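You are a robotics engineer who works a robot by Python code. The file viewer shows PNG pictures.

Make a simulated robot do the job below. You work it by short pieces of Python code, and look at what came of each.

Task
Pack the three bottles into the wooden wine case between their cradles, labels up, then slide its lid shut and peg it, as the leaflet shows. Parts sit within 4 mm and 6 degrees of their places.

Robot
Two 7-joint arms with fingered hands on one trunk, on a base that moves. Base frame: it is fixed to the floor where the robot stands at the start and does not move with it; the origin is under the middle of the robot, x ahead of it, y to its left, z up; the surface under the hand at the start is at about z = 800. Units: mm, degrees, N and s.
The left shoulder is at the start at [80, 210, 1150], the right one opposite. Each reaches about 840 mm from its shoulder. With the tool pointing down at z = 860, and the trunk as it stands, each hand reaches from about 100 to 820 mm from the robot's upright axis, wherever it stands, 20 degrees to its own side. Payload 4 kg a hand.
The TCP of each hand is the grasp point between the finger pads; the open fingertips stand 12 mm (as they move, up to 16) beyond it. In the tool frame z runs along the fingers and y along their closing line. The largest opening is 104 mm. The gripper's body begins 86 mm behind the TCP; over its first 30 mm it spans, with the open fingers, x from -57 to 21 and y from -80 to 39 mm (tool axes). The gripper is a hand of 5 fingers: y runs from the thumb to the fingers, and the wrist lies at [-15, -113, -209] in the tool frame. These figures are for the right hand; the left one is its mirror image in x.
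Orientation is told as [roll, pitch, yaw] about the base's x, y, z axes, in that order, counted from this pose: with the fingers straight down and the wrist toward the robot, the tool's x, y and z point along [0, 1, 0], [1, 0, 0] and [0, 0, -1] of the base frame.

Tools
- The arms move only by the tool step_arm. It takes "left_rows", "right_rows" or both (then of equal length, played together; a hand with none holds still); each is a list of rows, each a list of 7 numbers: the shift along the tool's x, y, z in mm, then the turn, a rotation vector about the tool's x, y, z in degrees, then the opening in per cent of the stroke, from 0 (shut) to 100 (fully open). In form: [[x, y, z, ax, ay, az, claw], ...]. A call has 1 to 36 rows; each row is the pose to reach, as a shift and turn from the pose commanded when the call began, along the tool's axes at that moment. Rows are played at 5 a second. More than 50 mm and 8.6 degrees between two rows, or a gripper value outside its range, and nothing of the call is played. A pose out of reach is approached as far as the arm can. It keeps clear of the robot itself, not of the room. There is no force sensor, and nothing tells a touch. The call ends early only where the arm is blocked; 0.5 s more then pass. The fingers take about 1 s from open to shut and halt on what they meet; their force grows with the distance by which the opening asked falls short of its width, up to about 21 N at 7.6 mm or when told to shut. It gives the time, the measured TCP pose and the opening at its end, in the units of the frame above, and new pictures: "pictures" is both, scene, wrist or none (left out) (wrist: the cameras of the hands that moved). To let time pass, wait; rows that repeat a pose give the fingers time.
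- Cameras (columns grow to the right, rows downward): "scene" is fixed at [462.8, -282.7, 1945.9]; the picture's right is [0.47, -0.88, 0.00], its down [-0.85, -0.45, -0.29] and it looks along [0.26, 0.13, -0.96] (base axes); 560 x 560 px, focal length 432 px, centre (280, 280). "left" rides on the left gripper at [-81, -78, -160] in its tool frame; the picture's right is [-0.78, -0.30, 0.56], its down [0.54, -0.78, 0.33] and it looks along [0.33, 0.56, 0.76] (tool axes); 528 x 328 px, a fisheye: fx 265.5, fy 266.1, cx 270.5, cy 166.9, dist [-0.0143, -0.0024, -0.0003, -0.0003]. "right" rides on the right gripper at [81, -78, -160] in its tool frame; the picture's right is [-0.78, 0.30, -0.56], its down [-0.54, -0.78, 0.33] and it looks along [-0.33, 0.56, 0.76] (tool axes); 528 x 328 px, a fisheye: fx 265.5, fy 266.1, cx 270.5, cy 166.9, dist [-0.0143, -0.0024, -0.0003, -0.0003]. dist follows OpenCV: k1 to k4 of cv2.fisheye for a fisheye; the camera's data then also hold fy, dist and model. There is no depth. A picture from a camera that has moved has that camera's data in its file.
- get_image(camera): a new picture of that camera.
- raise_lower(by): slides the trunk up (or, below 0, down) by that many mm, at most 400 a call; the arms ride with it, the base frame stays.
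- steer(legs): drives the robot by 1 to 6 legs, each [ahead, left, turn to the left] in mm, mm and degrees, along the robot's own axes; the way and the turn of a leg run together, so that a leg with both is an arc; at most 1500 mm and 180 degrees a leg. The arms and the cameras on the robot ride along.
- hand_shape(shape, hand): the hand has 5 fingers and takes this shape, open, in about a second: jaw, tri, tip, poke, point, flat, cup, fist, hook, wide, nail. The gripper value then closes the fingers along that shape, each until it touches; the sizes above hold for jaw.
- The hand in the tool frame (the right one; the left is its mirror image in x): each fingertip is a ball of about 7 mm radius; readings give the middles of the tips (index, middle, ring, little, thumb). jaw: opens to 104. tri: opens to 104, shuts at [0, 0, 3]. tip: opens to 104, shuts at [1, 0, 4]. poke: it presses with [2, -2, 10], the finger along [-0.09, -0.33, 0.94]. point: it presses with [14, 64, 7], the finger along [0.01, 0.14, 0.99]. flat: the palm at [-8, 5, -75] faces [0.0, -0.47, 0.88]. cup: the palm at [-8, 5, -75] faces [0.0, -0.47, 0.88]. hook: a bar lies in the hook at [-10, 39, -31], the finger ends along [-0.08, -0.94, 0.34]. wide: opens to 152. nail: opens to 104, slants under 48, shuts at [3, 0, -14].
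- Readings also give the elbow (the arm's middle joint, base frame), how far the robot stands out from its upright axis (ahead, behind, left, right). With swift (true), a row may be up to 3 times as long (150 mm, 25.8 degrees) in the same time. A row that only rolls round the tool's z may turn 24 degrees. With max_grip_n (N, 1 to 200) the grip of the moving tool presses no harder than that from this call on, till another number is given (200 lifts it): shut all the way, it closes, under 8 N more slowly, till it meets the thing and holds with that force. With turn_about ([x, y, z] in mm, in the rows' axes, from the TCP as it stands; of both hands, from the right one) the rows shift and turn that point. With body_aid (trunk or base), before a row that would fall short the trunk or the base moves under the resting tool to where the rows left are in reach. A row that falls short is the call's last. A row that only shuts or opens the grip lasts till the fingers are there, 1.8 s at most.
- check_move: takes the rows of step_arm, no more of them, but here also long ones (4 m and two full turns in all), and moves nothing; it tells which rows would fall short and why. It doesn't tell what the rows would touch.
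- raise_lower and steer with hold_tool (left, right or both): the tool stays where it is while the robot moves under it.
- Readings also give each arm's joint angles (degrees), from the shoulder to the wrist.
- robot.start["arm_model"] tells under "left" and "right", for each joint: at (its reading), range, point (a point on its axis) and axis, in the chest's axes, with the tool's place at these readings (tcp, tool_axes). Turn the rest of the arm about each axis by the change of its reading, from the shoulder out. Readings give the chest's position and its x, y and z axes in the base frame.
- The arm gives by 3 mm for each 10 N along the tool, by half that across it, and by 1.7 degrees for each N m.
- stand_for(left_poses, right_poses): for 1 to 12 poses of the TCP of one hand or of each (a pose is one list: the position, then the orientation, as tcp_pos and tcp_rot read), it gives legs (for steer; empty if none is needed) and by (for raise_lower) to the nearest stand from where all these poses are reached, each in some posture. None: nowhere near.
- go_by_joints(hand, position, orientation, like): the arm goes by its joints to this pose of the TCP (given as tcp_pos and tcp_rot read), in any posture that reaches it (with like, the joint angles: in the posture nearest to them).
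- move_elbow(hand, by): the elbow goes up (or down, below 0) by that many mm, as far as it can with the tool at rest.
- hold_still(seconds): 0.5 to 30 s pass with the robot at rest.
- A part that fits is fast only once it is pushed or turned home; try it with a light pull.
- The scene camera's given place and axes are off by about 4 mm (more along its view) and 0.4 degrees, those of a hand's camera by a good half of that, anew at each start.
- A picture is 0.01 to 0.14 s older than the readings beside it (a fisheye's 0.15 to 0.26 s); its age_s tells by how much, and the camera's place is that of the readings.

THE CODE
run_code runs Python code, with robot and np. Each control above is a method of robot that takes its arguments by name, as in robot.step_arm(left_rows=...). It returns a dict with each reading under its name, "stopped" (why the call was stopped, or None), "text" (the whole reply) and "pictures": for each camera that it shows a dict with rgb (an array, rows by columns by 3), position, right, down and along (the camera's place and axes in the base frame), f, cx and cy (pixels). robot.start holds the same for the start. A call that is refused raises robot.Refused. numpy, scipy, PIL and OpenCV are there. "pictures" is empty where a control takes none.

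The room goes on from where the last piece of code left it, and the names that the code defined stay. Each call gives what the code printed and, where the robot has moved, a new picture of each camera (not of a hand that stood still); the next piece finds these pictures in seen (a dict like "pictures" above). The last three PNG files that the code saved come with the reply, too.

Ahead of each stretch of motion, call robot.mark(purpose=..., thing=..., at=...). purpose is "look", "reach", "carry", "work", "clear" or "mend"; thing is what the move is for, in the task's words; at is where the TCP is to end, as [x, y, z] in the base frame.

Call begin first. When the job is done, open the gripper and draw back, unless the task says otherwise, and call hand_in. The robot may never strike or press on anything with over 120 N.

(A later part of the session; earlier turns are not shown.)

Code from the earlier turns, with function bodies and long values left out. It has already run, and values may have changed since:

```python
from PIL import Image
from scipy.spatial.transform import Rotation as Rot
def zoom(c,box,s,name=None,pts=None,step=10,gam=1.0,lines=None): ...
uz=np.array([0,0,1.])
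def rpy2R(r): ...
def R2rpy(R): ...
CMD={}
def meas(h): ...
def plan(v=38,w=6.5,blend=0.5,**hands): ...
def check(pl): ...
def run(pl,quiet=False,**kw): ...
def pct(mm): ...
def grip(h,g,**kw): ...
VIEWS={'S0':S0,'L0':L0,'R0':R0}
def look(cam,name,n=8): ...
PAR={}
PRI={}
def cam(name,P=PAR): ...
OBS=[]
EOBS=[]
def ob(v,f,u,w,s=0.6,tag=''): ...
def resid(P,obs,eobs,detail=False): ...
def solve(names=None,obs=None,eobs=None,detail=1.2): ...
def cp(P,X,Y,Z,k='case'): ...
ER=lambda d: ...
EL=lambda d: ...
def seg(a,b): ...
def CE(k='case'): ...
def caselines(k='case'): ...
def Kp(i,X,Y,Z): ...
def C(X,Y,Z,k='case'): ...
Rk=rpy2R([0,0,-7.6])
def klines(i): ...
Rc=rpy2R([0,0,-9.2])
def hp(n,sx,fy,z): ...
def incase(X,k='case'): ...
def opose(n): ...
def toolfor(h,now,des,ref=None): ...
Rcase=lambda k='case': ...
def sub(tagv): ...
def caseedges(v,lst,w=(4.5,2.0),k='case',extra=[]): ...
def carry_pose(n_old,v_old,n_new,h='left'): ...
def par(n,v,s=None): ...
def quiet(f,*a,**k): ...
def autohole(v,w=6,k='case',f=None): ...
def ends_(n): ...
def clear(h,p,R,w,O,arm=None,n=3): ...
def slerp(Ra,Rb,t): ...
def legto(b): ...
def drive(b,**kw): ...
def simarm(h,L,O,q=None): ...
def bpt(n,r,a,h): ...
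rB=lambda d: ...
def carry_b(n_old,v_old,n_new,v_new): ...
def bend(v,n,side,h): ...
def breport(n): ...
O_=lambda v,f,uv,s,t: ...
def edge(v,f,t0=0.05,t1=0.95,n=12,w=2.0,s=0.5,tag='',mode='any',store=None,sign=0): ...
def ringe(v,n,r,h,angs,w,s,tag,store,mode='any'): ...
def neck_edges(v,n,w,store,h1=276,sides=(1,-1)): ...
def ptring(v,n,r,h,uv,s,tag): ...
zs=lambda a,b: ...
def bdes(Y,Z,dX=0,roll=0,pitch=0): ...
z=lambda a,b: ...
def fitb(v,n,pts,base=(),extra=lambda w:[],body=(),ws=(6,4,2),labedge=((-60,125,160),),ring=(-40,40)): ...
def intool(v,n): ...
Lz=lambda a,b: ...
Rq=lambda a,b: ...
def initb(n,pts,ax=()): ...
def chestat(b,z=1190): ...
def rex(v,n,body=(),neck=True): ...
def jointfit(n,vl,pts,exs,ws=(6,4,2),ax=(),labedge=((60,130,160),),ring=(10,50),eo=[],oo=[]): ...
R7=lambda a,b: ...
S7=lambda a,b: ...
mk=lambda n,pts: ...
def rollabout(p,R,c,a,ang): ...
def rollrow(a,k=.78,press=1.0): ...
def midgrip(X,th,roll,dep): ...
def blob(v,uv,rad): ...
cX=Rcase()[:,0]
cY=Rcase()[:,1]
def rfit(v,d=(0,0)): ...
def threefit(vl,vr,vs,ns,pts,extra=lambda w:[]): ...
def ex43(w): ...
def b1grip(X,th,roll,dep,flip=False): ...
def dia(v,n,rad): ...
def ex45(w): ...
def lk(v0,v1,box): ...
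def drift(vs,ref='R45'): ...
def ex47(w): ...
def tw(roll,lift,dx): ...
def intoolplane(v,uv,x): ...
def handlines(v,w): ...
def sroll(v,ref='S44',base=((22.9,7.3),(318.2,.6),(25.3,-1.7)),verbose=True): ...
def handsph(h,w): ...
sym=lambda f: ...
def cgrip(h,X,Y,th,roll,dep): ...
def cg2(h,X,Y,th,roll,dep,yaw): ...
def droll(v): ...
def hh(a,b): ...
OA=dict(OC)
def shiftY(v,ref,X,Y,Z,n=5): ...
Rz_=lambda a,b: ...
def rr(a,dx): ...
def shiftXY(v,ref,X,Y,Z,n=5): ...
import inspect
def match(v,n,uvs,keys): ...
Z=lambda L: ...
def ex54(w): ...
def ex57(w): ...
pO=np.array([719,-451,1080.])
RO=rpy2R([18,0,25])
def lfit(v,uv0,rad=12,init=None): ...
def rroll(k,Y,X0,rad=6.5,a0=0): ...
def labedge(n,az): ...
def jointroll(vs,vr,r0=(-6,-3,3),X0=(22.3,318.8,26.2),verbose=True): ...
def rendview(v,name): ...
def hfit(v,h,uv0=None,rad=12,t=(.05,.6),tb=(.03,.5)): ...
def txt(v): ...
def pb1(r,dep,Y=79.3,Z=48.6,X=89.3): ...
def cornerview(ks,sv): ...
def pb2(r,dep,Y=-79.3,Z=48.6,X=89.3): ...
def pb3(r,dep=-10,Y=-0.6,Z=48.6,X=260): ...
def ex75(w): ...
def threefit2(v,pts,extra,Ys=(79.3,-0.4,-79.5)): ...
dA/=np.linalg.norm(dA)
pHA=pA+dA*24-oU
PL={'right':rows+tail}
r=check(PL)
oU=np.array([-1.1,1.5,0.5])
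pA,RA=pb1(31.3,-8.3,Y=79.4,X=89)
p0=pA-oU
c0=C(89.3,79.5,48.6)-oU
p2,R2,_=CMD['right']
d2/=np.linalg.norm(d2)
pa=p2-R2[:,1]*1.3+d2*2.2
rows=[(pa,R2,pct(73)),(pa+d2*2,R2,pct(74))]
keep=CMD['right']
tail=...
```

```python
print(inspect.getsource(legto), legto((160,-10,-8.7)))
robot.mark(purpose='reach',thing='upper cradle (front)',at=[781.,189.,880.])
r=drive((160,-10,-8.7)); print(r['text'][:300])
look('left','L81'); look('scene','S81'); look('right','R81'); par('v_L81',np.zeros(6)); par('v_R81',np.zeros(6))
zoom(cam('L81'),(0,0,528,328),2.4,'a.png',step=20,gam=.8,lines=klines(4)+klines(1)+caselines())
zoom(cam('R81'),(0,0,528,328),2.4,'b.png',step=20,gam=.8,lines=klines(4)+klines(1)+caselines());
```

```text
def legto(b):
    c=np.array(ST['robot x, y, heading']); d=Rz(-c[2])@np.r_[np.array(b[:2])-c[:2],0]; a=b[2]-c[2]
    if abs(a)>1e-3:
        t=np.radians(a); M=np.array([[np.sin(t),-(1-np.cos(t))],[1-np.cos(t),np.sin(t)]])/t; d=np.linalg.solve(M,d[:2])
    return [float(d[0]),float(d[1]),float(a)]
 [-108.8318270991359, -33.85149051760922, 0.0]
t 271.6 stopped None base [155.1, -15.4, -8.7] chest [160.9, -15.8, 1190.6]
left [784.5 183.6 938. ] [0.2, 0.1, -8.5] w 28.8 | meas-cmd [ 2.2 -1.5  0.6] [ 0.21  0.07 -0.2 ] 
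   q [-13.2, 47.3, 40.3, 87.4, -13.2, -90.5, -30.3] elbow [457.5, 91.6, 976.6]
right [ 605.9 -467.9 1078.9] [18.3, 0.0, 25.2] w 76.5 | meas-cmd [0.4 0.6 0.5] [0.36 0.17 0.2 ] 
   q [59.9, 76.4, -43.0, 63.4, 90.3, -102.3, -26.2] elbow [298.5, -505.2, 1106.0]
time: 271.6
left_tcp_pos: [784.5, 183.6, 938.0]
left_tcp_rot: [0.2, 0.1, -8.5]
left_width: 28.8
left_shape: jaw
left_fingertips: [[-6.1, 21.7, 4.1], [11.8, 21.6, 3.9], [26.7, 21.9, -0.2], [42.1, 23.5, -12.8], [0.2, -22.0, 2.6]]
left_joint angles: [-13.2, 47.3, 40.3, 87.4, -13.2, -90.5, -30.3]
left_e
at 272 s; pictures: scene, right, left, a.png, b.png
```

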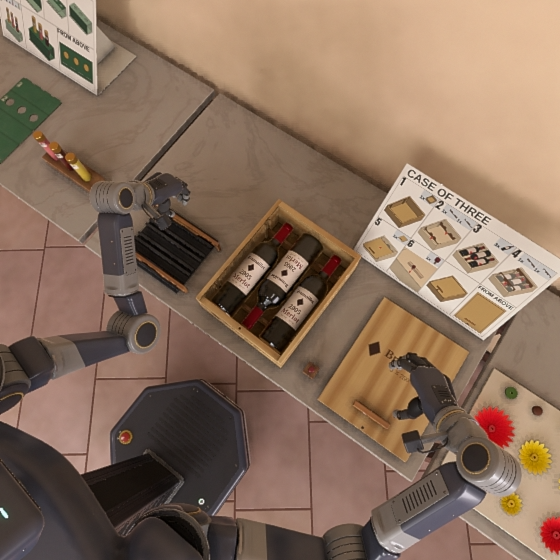

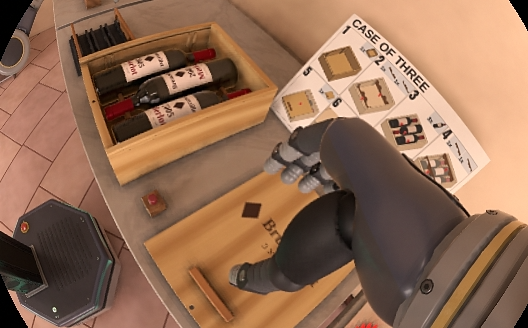

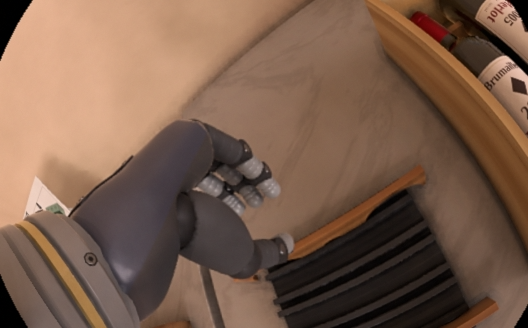

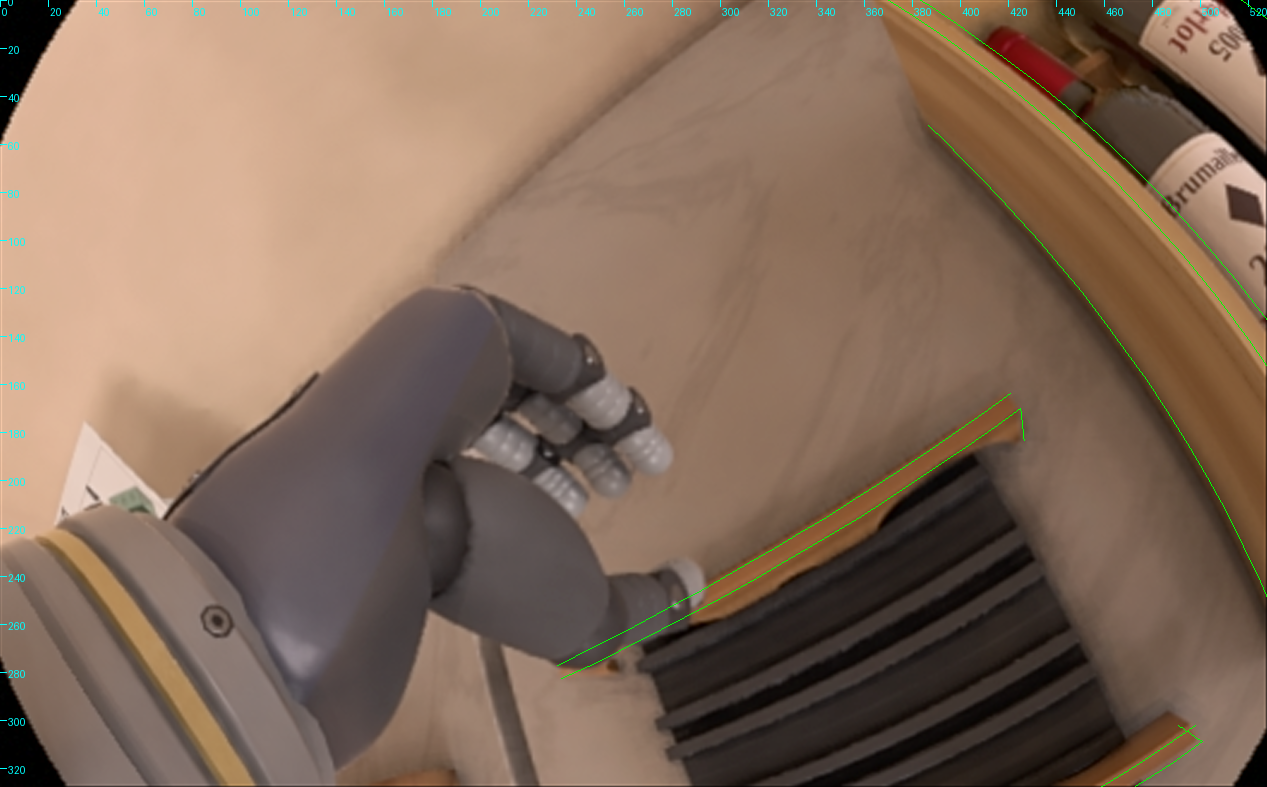

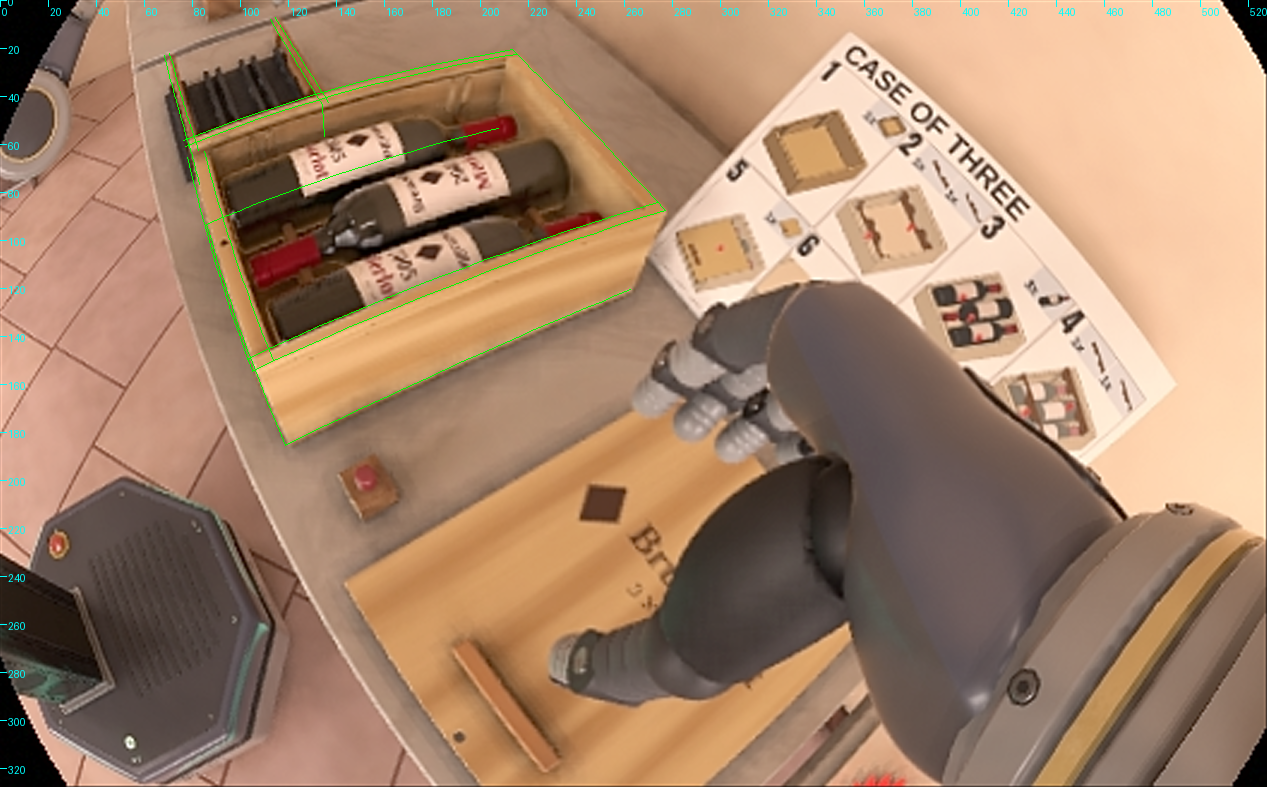

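```python
v='L81'; EE=CE()
def kseg(i,sx): return lambda P:(cp(P,sx*P['kdim'][4],-P['kdim'][0],P['k%d'%i][3],'k%d'%i),cp(P,sx*P['kdim'][4],P['kdim'][0],P['k%d'%i][3],'k%d'%i))
for w in (3,1.5):
    e=[]; edge(v,kseg(4,1),.03,.6,mode='sat',tag='k4',w=w,store=e); edge(v,EE['botL'],.4,.97,mode='sat',tag='botL',w=w,store=e); edge(v,EE['inL'],.5,.78,mode='lum',tag='inL',w=w,store=e)
    solve(['v_'+v],[],e,detail=.5 if w<2 else False)
oL=meas('left')[0]+PAR['v_'+v][:3]-CMD['left'][0]; print(PAR['v_'+v],oL)
Rk4=rpy2R([0,0,-7.1]); pk=Kp(4,0,0,38.0)
oL=np.array([oL[0]*.7,oL[1]*.7,.7])
PL=plan(left=[(pk-oL+[0,0,30],Rk4,pct(26),30),(pk-oL,Rk4,pct(26),12)],blend=.5); check(PL)
run(PL)
look('left','L82'); par('v_L82',np.zeros(6)); print(meas('left')[0]-pk)
zoom(cam('L82'),(200,60,528,328),3.6,'a.png',step=20,gam=.8,lines=klines(4));
```

```text
rms 0.5622241703532487
L81 k4 edge mean 0.12 sd 0.12 n 12
L81 botL edge mean 0.33 sd 0.16 n 12
L81 inL edge mean -0.38 sd 0.09 n 12
rms 0.5418242158467663
[-2.02 -1.28  1.25 -0.    0.05  0.  ] [ 0.18 -2.78  1.85]
7 rows: every row is in reach
left fingertips at the last pose, as now bent (base frame): [[802.0, 183.0, 836.0], [805.0, 200.0, 836.0], [807.0, 216.0, 840.0], [811.0, 230.0, 852.0], [760.0, 194.0, 837.0]]
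t 273.4 stopped None base [155.2, -15.3, -8.7] chest [160.9, -15.7, 1190.6]
left [782.3 191.8 840.2] [0.3, 0.2, -7.7] w 27.0 | meas-cmd [1.71 0.39 0.67] [ 0.32  0.16 -0.6 ] 
   q [-14.4, 36.1, 43.4, 82.2, -7.1, -76.1, -29.8] elbow [413.3, 105.4, 940.7]
[ 1.58  2.33 -0.03]
at 273 s; pictures: scene, left, a.png
```

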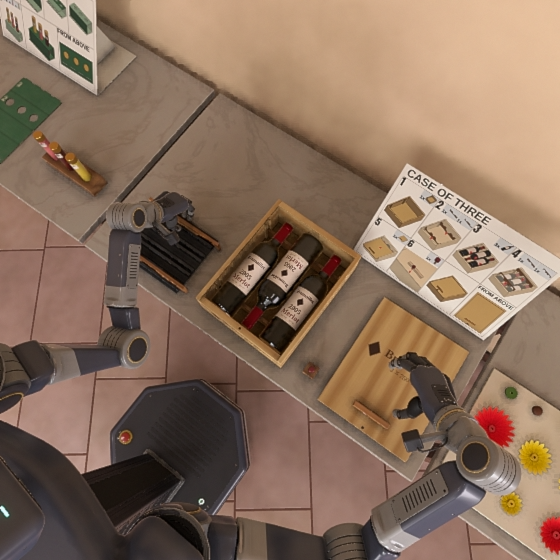

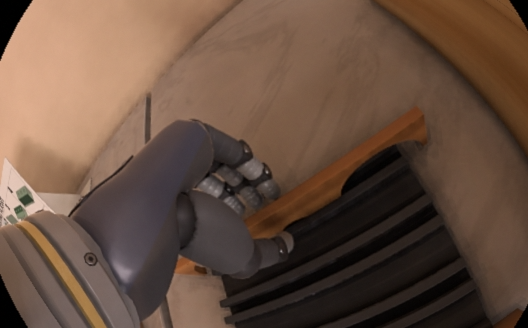

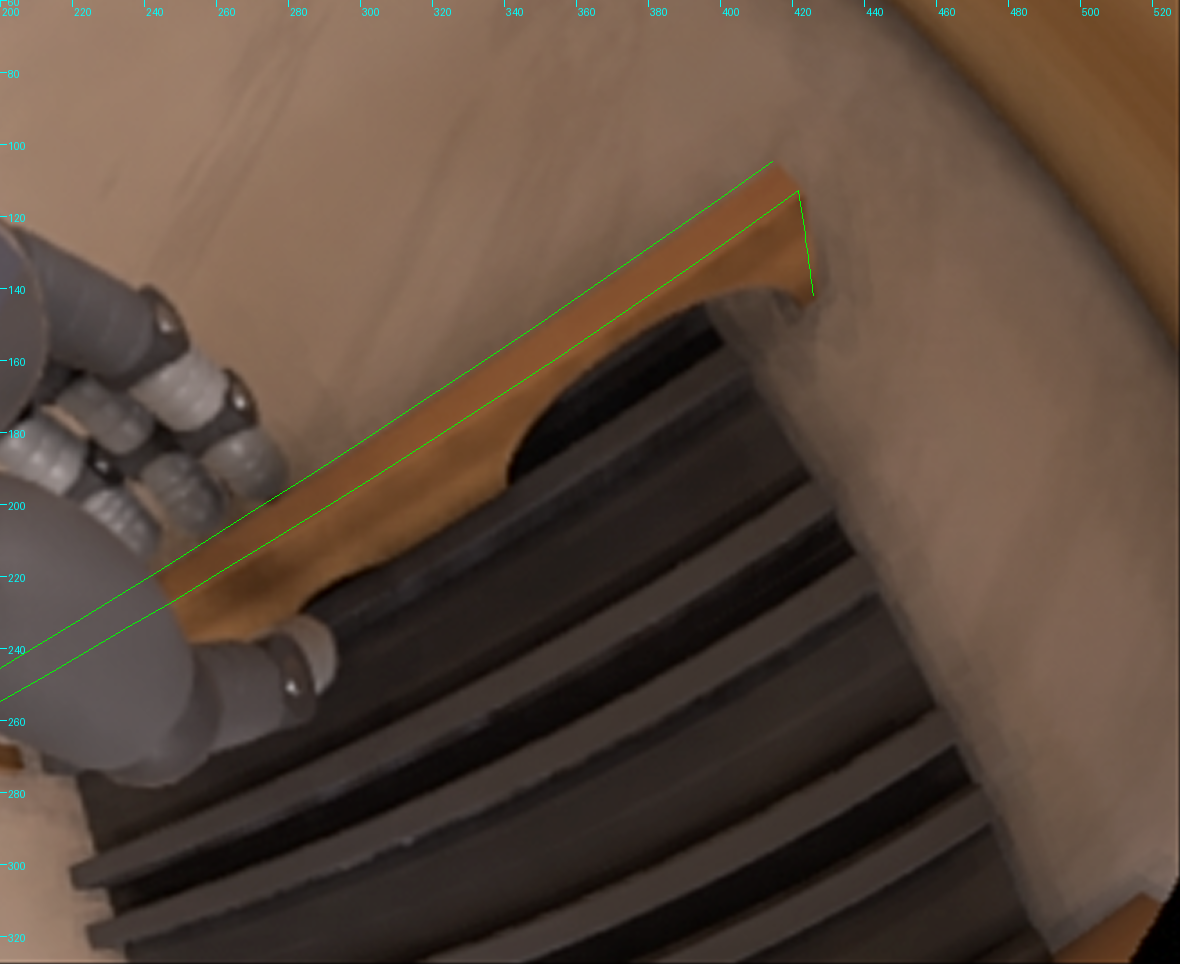

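```python
p,R,_=CMD['left']
grip('left',0,max_grip_n=8.5)
pc=C(67.6,2.0,151.5)-np.array([0,-1,.7]); Rc4=rpy2R([-.2,-.1,-9.36+.5])
robot.mark(purpose='carry',thing='upper cradle (front)',at=list(map(float,C(67.6,2,87))))
PL=plan(left=[(p+[0,0,25],R,0,12),(p+[0,0,70],R,0,25),(p+[-14,-35,125],R,0),(pc+[20,45,22],Rc4,0),(pc,Rc4,0,20)],blend=.55); r=check(PL)
for p_,R_,g_ in PL['left']: print(incase(p_),end=' ')
run(PL)
look('left','L83'); look('scene','S83'); look('right','R83'); par('v_L83',np.zeros(6)); par('v_R83',np.zeros(6))
pm,Rm=meas('left'); par('h83',np.r_[pm+Rm@[-2,0,-9],Rot.from_matrix(Rm@rpy2R([0,0,0]).T).as_euler('xyz',degrees=True)],[10,10,10,5,5,5])
def hl(n): return [(hp(n,s,ER,z)(PAR),hp(n,s,EL,z)(PAR)) for s,z in ((1,0),(-1,0),(-1,1))]+[(hp(n,s,f,0)(PAR),hp(n,s,f,1)(PAR)) for s in (1,-1) for f in (ER,EL)]
zoom(cam('L83'),(200,40,528,328),3.6,'a.png',step=20,gam=.8,lines=hl('h83')+caselines())
zoom(cam('R83'),(60,0,220,160),7,'b.png',step=20,gam=.8,lines=hl('h83')+caselines());
```

```text
t 274.9 stopped None base [155.2, -15.3, -8.7] chest [160.9, -15.7, 1190.6]
left [782.2 191.9 840.4] [0.3, 0.3, -7.7] w 2.4 | meas-cmd [1.61 0.49 0.87] [ 0.34  0.26 -0.6 ] 
   q [-14.4, 36.2, 43.4, 82.2, -7.1, -76.1, -29.9] elbow [413.3, 105.4, 940.7]
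18 rows: every row is in reach
left fingertips at the last pose, as now bent (base frame): [[653.0, -119.0, 949.0], [657.0, -103.0, 949.0], [659.0, -86.0, 953.0], [658.0, -70.0, 965.0], [635.0, -110.0, 950.0]]
[151.49 324.7   38.66] [151.49 324.7   45.92] [151.49 324.7   57.83] [151.49 324.67  75.67] [151.02 322.54 100.63] [148.29 310.2  127.94] [143.26 288.59 153.11] [135.41 258.2  163.08] [126.17 223.64 165.14] [116.84 188.8  166.69] [107.52 153.96 168.23] [ 98.19 119.12 169.77] [ 88.92  84.49 171.21] [ 80.42  52.61 170.36] [ 75.13  32.52 164.31] [ 70.84  16.05 156.83] [ 68.     5.13 151.79] [ 67.44   2.99 150.8 ] t 279.5 stopped None base [155.2, -15.3, -8.7] chest [161.3, -16.7, 1190.7]
left [ 645.4 -111.7  953.7] [-0.2, -0.1, -9.3] w 1.3 | meas-cmd [0.05 0.66 0.67] [-0.    0.   -0.44] 
   q [-54.3, 40.3, 25.5, 96.4, -32.7, -95.8, 14.2] elbow [341.8, 20.4, 948.4]
at 280 s; pictures: scene, left, a.png, b.png
```

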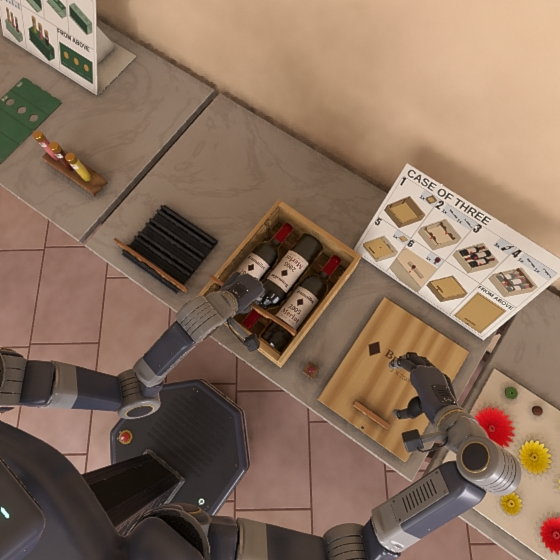

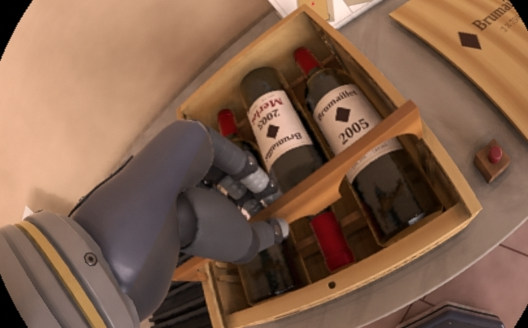

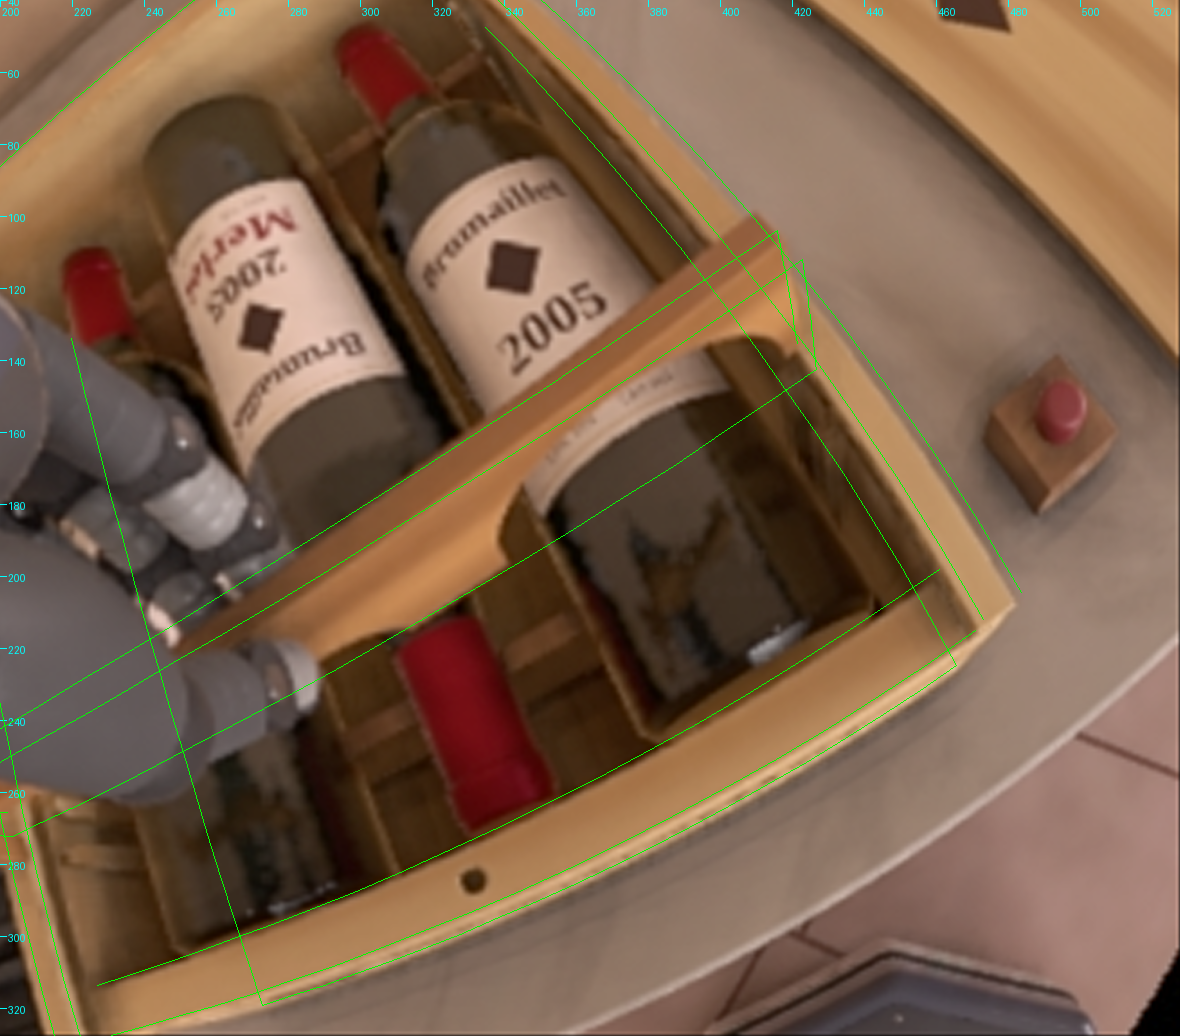

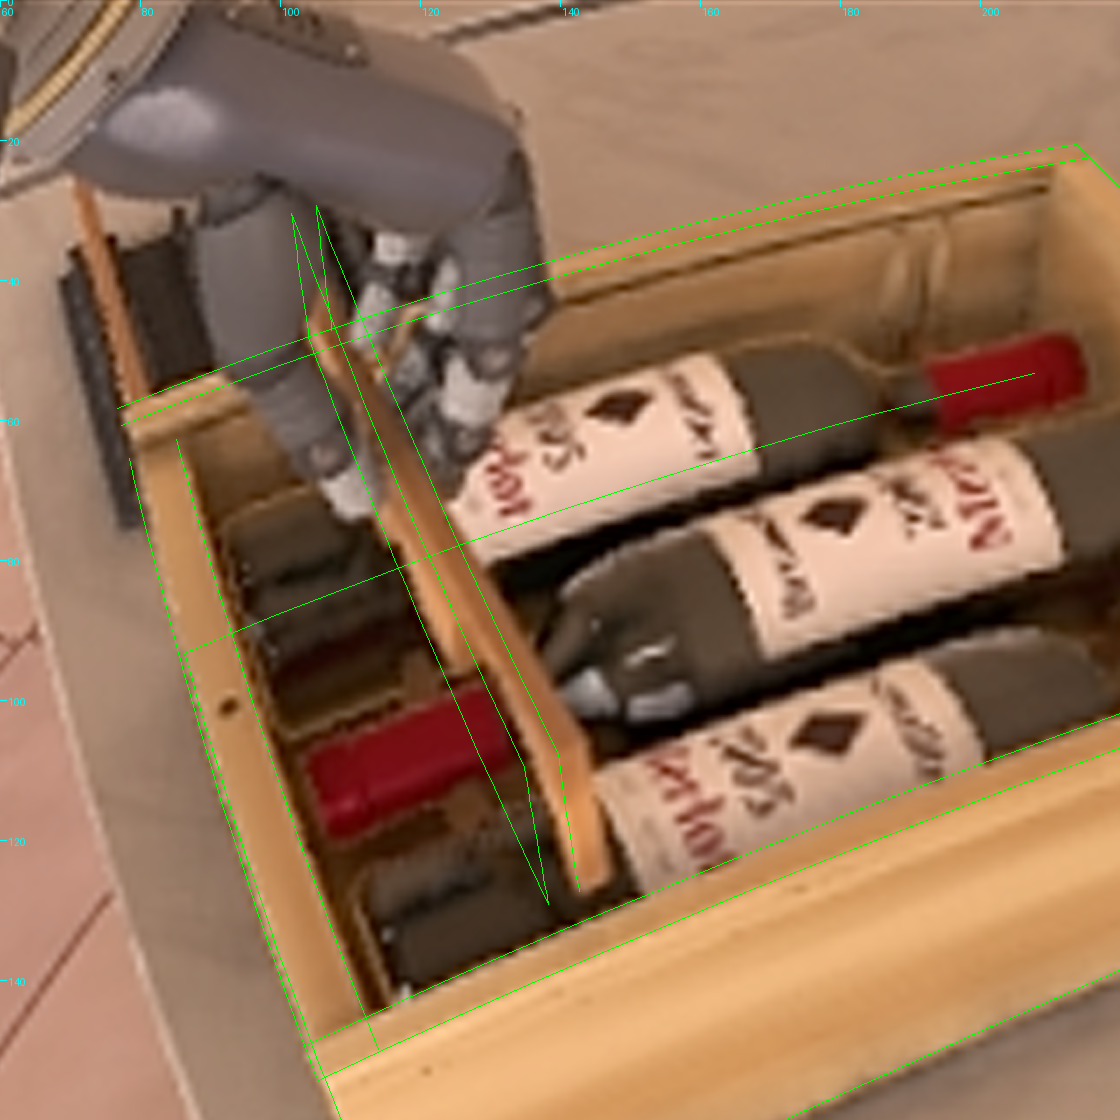

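```python
W=Image.new('RGB',(1500,1000))
W.paste(zoom(cam('L83'),(385,90,445,150),8.33,gam=.8),(0,0))
W.paste(zoom(cam('L83'),(160,240,220,300),8.33,gam=.7),(500,0))
W.paste(zoom(cam('R83'),(120,90,165,135),11.1,gam=.9),(1000,0))
W.paste(zoom(cam('R83'),(90,25,135,70),11.1,gam=.7),(0,500))
W.paste(zoom(cam('S83'),(265,305,305,345),12.5,gam=.8),(500,500))
W.paste(zoom(cam('S83'),(195,260,235,300),12.5,gam=.8),(1000,500))
W.save('a.png')
print([ (o[0],o[4],o[2]) for o in OBS if o[0] in ('L16','R16','S16','L15','R15','S15')])
print([ (o[0],o[5]) for o in EOBS if o[0] in ('L16','R16','S16','L15','R15','S15')])
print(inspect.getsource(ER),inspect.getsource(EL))
```

```text
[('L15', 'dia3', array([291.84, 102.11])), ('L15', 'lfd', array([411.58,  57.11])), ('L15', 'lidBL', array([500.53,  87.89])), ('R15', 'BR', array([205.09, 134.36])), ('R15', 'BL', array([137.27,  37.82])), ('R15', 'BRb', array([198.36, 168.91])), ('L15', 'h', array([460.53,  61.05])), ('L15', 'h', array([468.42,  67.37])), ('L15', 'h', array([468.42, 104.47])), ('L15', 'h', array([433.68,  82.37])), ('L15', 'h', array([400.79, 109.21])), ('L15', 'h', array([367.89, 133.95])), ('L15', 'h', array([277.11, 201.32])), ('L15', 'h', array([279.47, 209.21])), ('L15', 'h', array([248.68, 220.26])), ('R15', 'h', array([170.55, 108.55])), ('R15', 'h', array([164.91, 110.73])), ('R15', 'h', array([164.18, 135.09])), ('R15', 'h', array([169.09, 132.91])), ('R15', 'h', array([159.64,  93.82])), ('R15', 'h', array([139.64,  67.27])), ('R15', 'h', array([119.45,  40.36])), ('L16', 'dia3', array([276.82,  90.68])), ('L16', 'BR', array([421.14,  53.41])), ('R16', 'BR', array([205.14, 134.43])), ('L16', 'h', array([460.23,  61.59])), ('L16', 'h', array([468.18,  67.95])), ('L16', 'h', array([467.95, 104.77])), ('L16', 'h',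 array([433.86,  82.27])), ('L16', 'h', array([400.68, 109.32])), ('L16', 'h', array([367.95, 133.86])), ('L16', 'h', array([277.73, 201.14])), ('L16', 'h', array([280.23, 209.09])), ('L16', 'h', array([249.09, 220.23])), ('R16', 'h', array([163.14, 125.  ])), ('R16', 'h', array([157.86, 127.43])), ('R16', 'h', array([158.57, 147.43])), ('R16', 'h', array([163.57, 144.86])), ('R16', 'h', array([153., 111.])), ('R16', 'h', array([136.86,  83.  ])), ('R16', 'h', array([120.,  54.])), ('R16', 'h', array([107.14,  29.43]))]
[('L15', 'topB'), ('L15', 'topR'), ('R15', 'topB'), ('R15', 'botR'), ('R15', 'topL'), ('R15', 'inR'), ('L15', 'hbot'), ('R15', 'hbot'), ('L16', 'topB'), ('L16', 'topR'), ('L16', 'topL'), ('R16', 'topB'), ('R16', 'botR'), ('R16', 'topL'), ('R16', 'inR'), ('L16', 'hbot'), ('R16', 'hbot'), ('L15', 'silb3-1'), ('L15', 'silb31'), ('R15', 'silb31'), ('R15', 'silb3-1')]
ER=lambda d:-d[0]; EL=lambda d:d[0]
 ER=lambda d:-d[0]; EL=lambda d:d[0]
at 280 s; pictures: a.png
```

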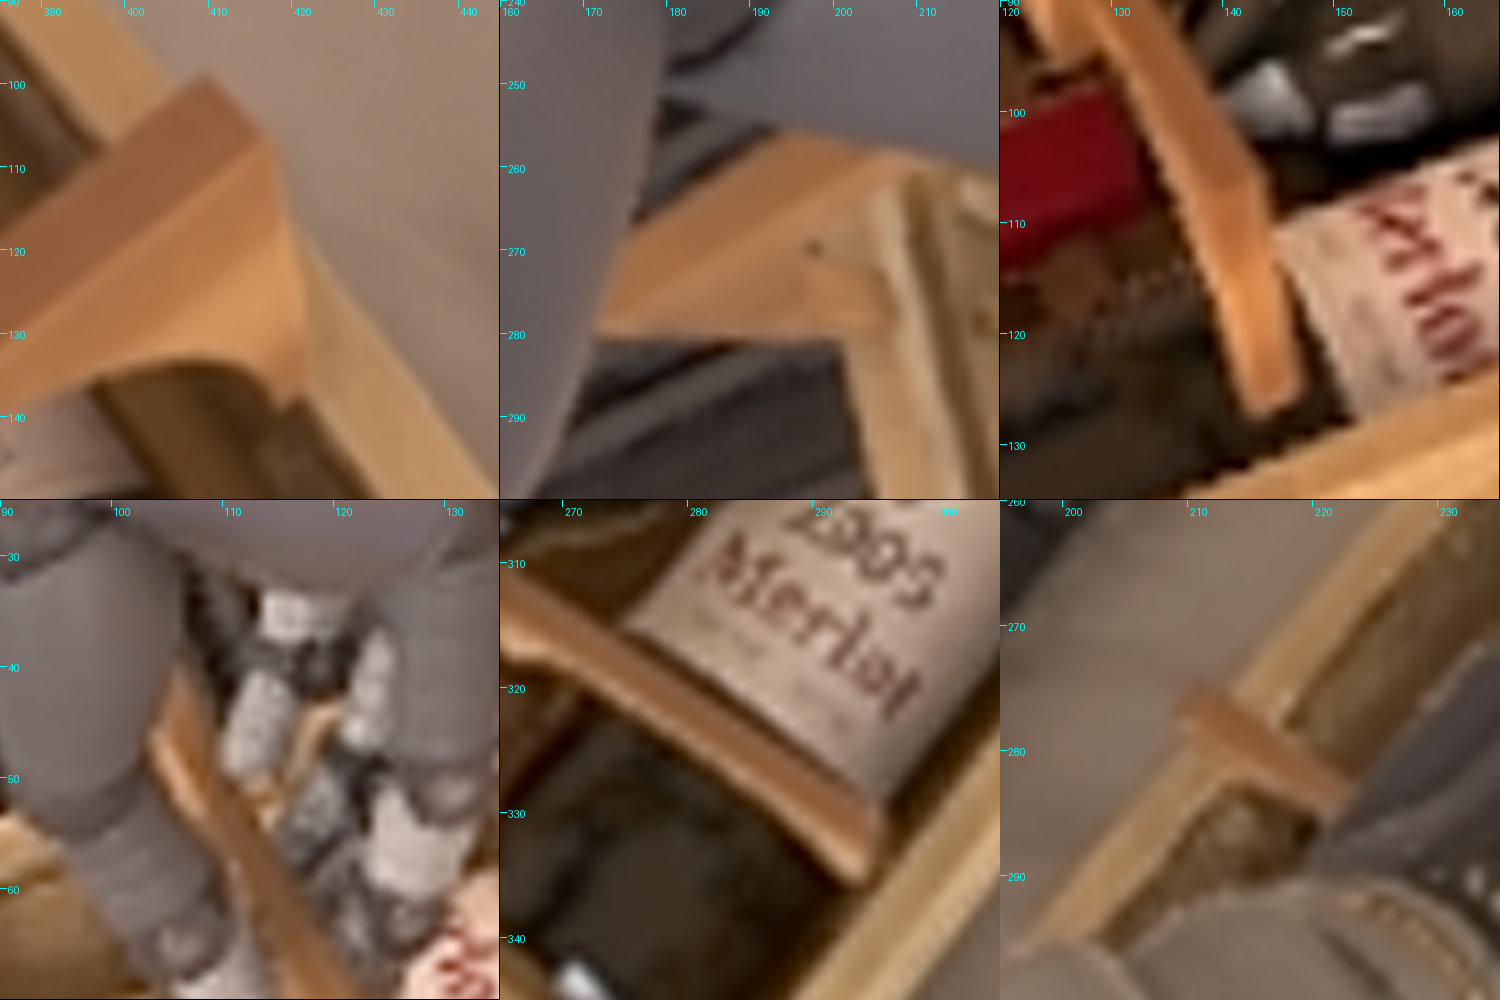

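```python
def regviews(vl,vr,Lspec):
    for v in (vl,vr):
        OBS[:]=[o for o in OBS if o[0]!=v]; EOBS[:]=[o for o in EOBS if o[0]!=v]; par('v_'+v,np.zeros(6))
    autohole(vl,6); quiet(solve,['v_'+vl],*sub([vl])); quiet(caseedges,vl,Lspec,w=(3,1.5)); print(vl,PAR['v_'+vl])
    autohole(vr,3); quiet(caseedges,vr,[('topB',.1,.9,'sat'),('botR',.05,.95,'sat'),('inR',.45,.7,'lum'),('topL',.6,.95,'sat')],w=(3,1.5)); print(vr,PAR['v_'+vr])
regviews('L83','R83',[('topB',.1,.9,'sat'),('topR',.4,.8,'sat'),('topR',.02,.15,'sat'),('inF',.1,.9,'lum')])
n='h83'
for v,lst in (('L83',[((1,ER,0),(410.0,98.8)),((-1,ER,0),(417.7,106.4)),((-1,ER,1),(421.9,137.0))]),
              ('R83',[((-1,ER,0),(139.6,108.0)),((1,ER,0),(143.9,106.0)),((-1,ER,1),(142.3,127.9)),((1,ER,1),(147.3,125.9))]),
              ('S83',[((1,ER,0),(295.8,330.4)),((-1,ER,1),(293.8,335.9)),((1,EL,0),(210.8,274.4)),((-1,EL,0),(208.8,277.4))])):
    for a,uv in lst: ob(v,hp(n,*a),*uv,.5,'h')
vs=['L83','R83','S83']
def hfinal(n,vs,Ledges):
    quiet(solve,[n],*sub(vs),detail=False)
    for w in (2.5,1.5):
        EOBS[:]=[o for o in EOBS if not(o[0] in vs and o[5].startswith('he'))]
        for v,a,b,t0,t1,m in Ledges: edge(v,seg(hp(n,*a),hp(n,*b)),t0,t1,mode=m,tag='he',w=w)
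        SD=quiet(solve,[n]+['v_'+v for v in vs if v[0]!='S'],*sub(vs),detail=False)
    o,e=sub(vs); resid(PAR,o,[x for x in e if x[5]=='he'],.7)
    p,R=opose(n); print('centre top',incase(p),'euler in case',Rot.from_matrix(Rcase().T@R).as_euler('xyz',degrees=True),SD[n]); ends_(n)
LE=[('L83',(1,ER,0),(1,EL,0),.06,.4,'any'),('L83',(-1,EL,0),(-1,EL,1),.25,.8,'sat'),('L83',(1,ER,0),(1,EL,0),.88,.95,'sat'),('R83',(1,ER,0),(1,EL,0),.03,.3,'sat')]
hfinal(n,vs,LE)
zoom(cam('L83'),(160,60,500,328),3.6,'a.png',step=20,gam=.8,lines=hl('h83')+caselines());
```

```text
L83 [ 0.8  -2.59 -0.82 -0.1  -0.01 -0.  ]
R83 [-0.56  0.14  0.11  0.02  0.03  0.08]
L83 he edge mean 0.13 sd 0.16 n 12
L83 he edge mean -0.12 sd 0.09 n 12
L83 he edge mean -0.15 sd 0.14 n 12
R83 he edge mean -0.01 sd 0.23 n 12
centre top [ 65.39   0.49 160.71] euler in case [-0.9  -1.19  3.59] [0.3  0.29 0.58 0.24 0.47 0.13]
[  72.97 -121.19  162.63] [  73.97 -121.85  116.71]
[ 57.8  122.17 158.8 ] [ 58.8  121.51 112.88]
at 280 s; pictures: a.png
```

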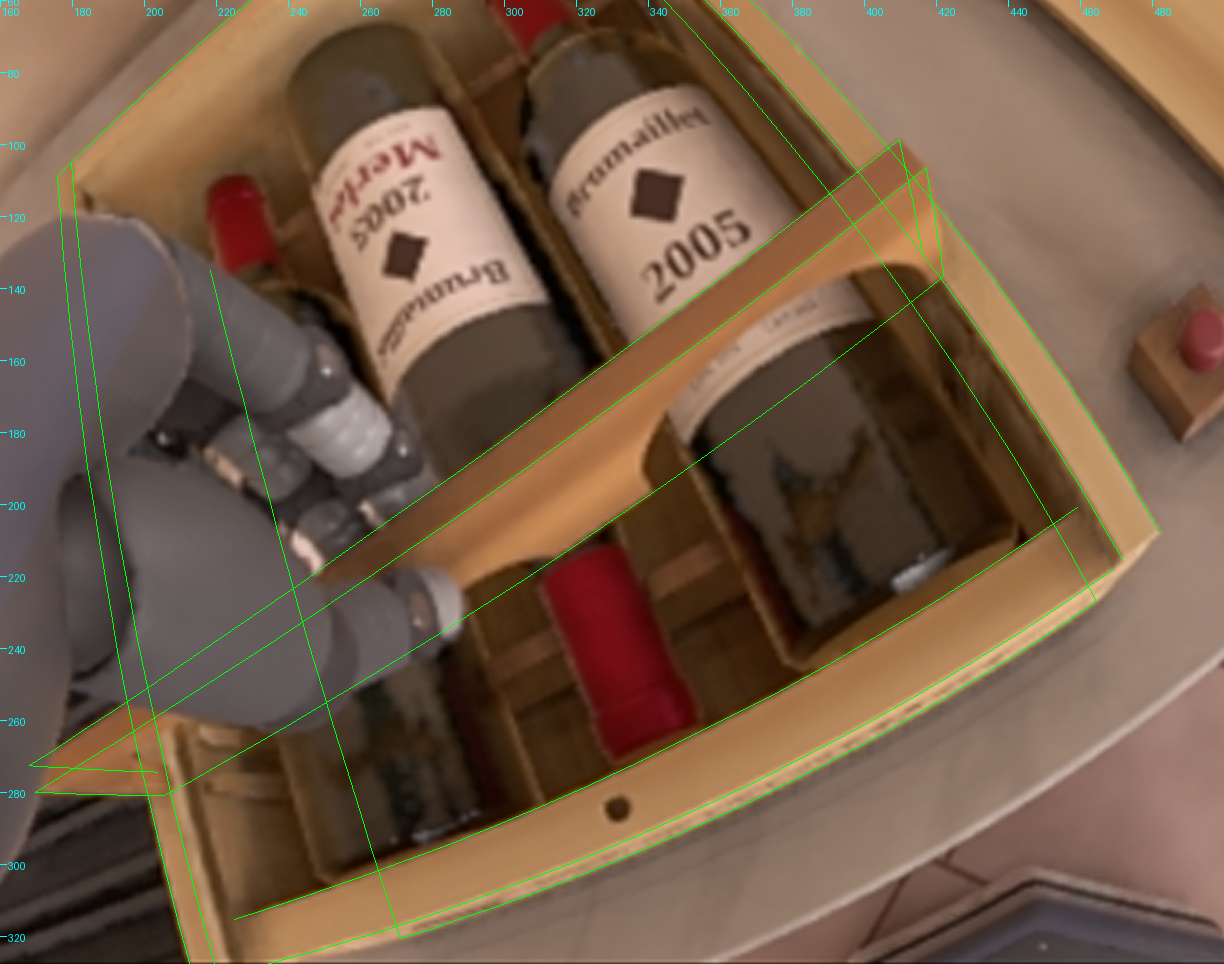

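```python
des=(C(67.6,0,156.0),Rcase())
p1,R1=toolfor('left',opose('h83'),des)
print(incase(p1),R2rpy(R1))
run(plan(left=[(p1,R1,0,8)],w=3,blend=.4))
def shoot(k):
    look('left','L%d'%k,4); look('right','R%d'%k,4); look('scene','S%d'%k,4)
shoot(84)
regviews('L84','R84',[('topB',.1,.9,'sat'),('topR',.4,.8,'sat'),('topR',.02,.15,'sat'),('inF',.1,.9,'lum')])
carry_pose('h83','L83','h84'); PRI['h84']=(PAR['h84'].copy(),np.array([5,5,5,3,3,3.]))
W=Image.new('RGB',(1500,1000))
W.paste(zoom(cam('L84'),(385,90,445,150),8.33,gam=.8),(0,0))
W.paste(zoom(cam('L84'),(160,240,220,300),8.33,gam=.7),(500,0))
W.paste(zoom(cam('R84'),(120,90,165,135),11.1,gam=.9),(1000,0))
W.paste(zoom(cam('R84'),(90,25,135,70),11.1,gam=.7),(0,500))
W.paste(zoom(cam('S84'),(265,305,305,345),12.5,gam=.8),(500,500))
W.paste(zoom(cam('S84'),(195,260,235,300),12.5,gam=.8),(1000,500))
W.save('a.png')
```

```text
[ 69.6    2.52 146.08] [  0.64   1.14 -12.43]
t 281.3 stopped None base [155.2, -15.3, -8.7] chest [161.3, -16.8, 1190.7]
left [ 646.1 -112.7  949.1] [0.9, 1.1, -12.6] w 1.3 | meas-cmd [-1.3   0.47  0.79] [ 0.25 -0.1  -0.18] 
   q [-53.3, 40.6, 25.3, 95.1, -31.0, -95.8, 10.9] elbow [346.3, 18.4, 949.0]
L84 [-0.11 -0.48  0.16 -0.04  0.04 -0.  ]
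R84 [-0.56  0.16  0.11  0.04  0.03  0.09]
at 281 s; pictures: scene, left, a.png
```

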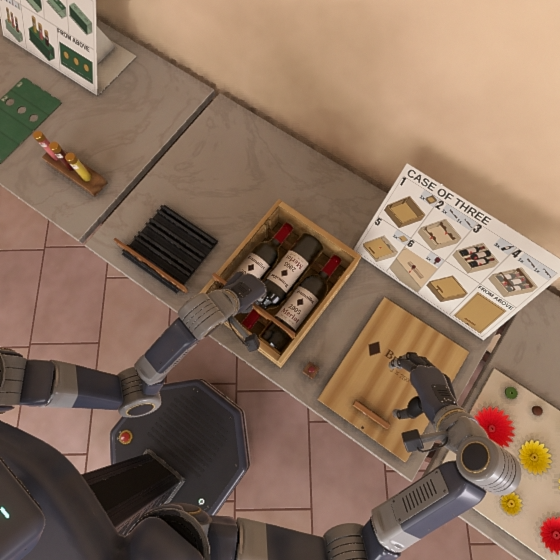

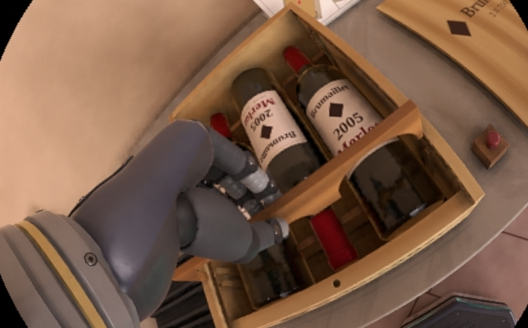

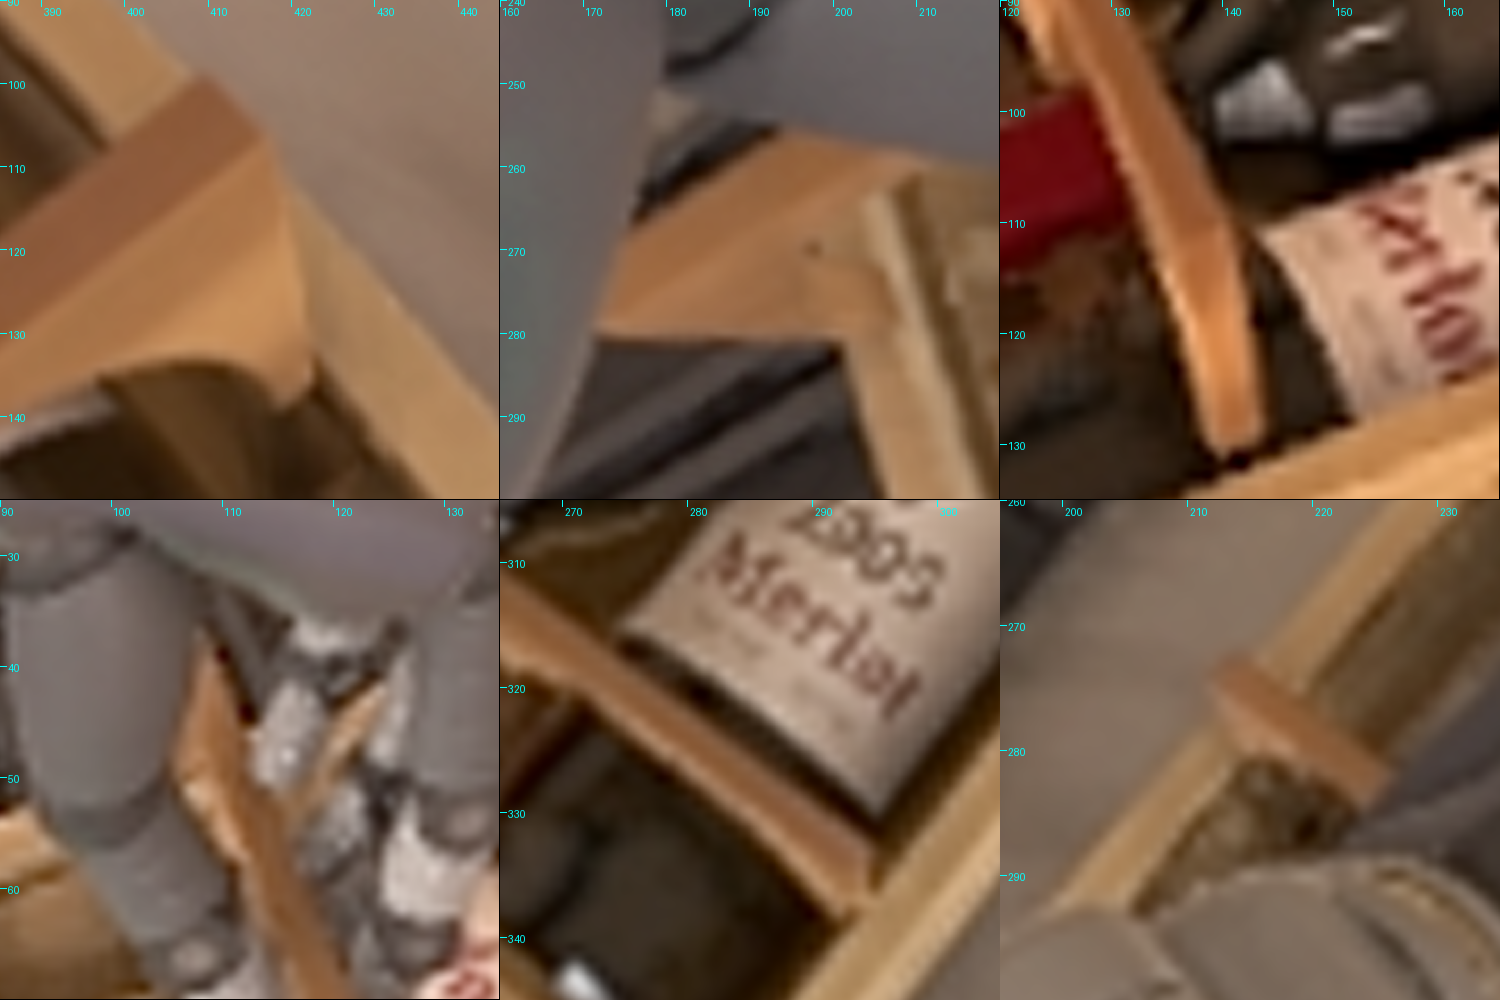

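```python
n='h84'
A_=lambda a,b:(385+a/8.33,90+b/8.33); B_=lambda a,b:(120+(a-1000)/11.1,90+b/11.1); C_=lambda a,b:(265+(a-500)/12.5,305+(b-500)/12.5); D_=lambda a,b:(195+(a-1000)/12.5,260+(b-500)/12.5)
for v,lst in (('L84',[((1,ER,0),A_(208,72)),((-1,ER,0),A_(272,137)),((-1,ER,1),A_(313,385))]),
              ('R84',[((-1,ER,0),B_(1178,243)),((1,ER,0),B_(1232,222)),((-1,ER,1),B_(1212,460)),((1,ER,1),B_(1265,440))]),
              ('S84',[((1,ER,0),C_(877,853)),((-1,ER,1),C_(845,921)),((1,EL,0),D_(1232,655)),((-1,EL,0),D_(1202,689))])):
    for a,uv in lst: ob(v,hp(n,*a),*uv,.5,'h')
hfinal(n,['L84','R84','S84'],[(a[0].replace('83','84'),)+a[1:] for a in LE])
ribs=[(C(X,Y,Z0),C(X,Y,Z1)) for X in (63,72.2) for Y,Z0,Z1 in ((-123.2,50,90),(123.2,50,90))]+[(C(X,-122,50.5),C(X,122,50.5)) for X in (63.8,71.4)]
zoom(cam('L84'),(180,100,460,328),4.5,'a.png',step=20,gam=.6,lines=ribs);
```

```text
L84 he edge mean 0.08 sd 0.14 n 10
L84 he edge mean -0.03 sd 0.08 n 12
L84 he edge mean 0.04 sd 0.17 n 12
R84 he edge mean 0.10 sd 0.09 n 12
centre top [ 67.35   1.01 156.11] euler in case [ 0.13 -0.29  0.11] [0.29 0.28 0.57 0.24 0.46 0.13]
[  67.59 -120.93  155.84] [  67.83 -120.83  109.91]
[ 67.11 122.94 156.39] [ 67.35 123.04 110.45]
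at 281 s; pictures: a.png
```

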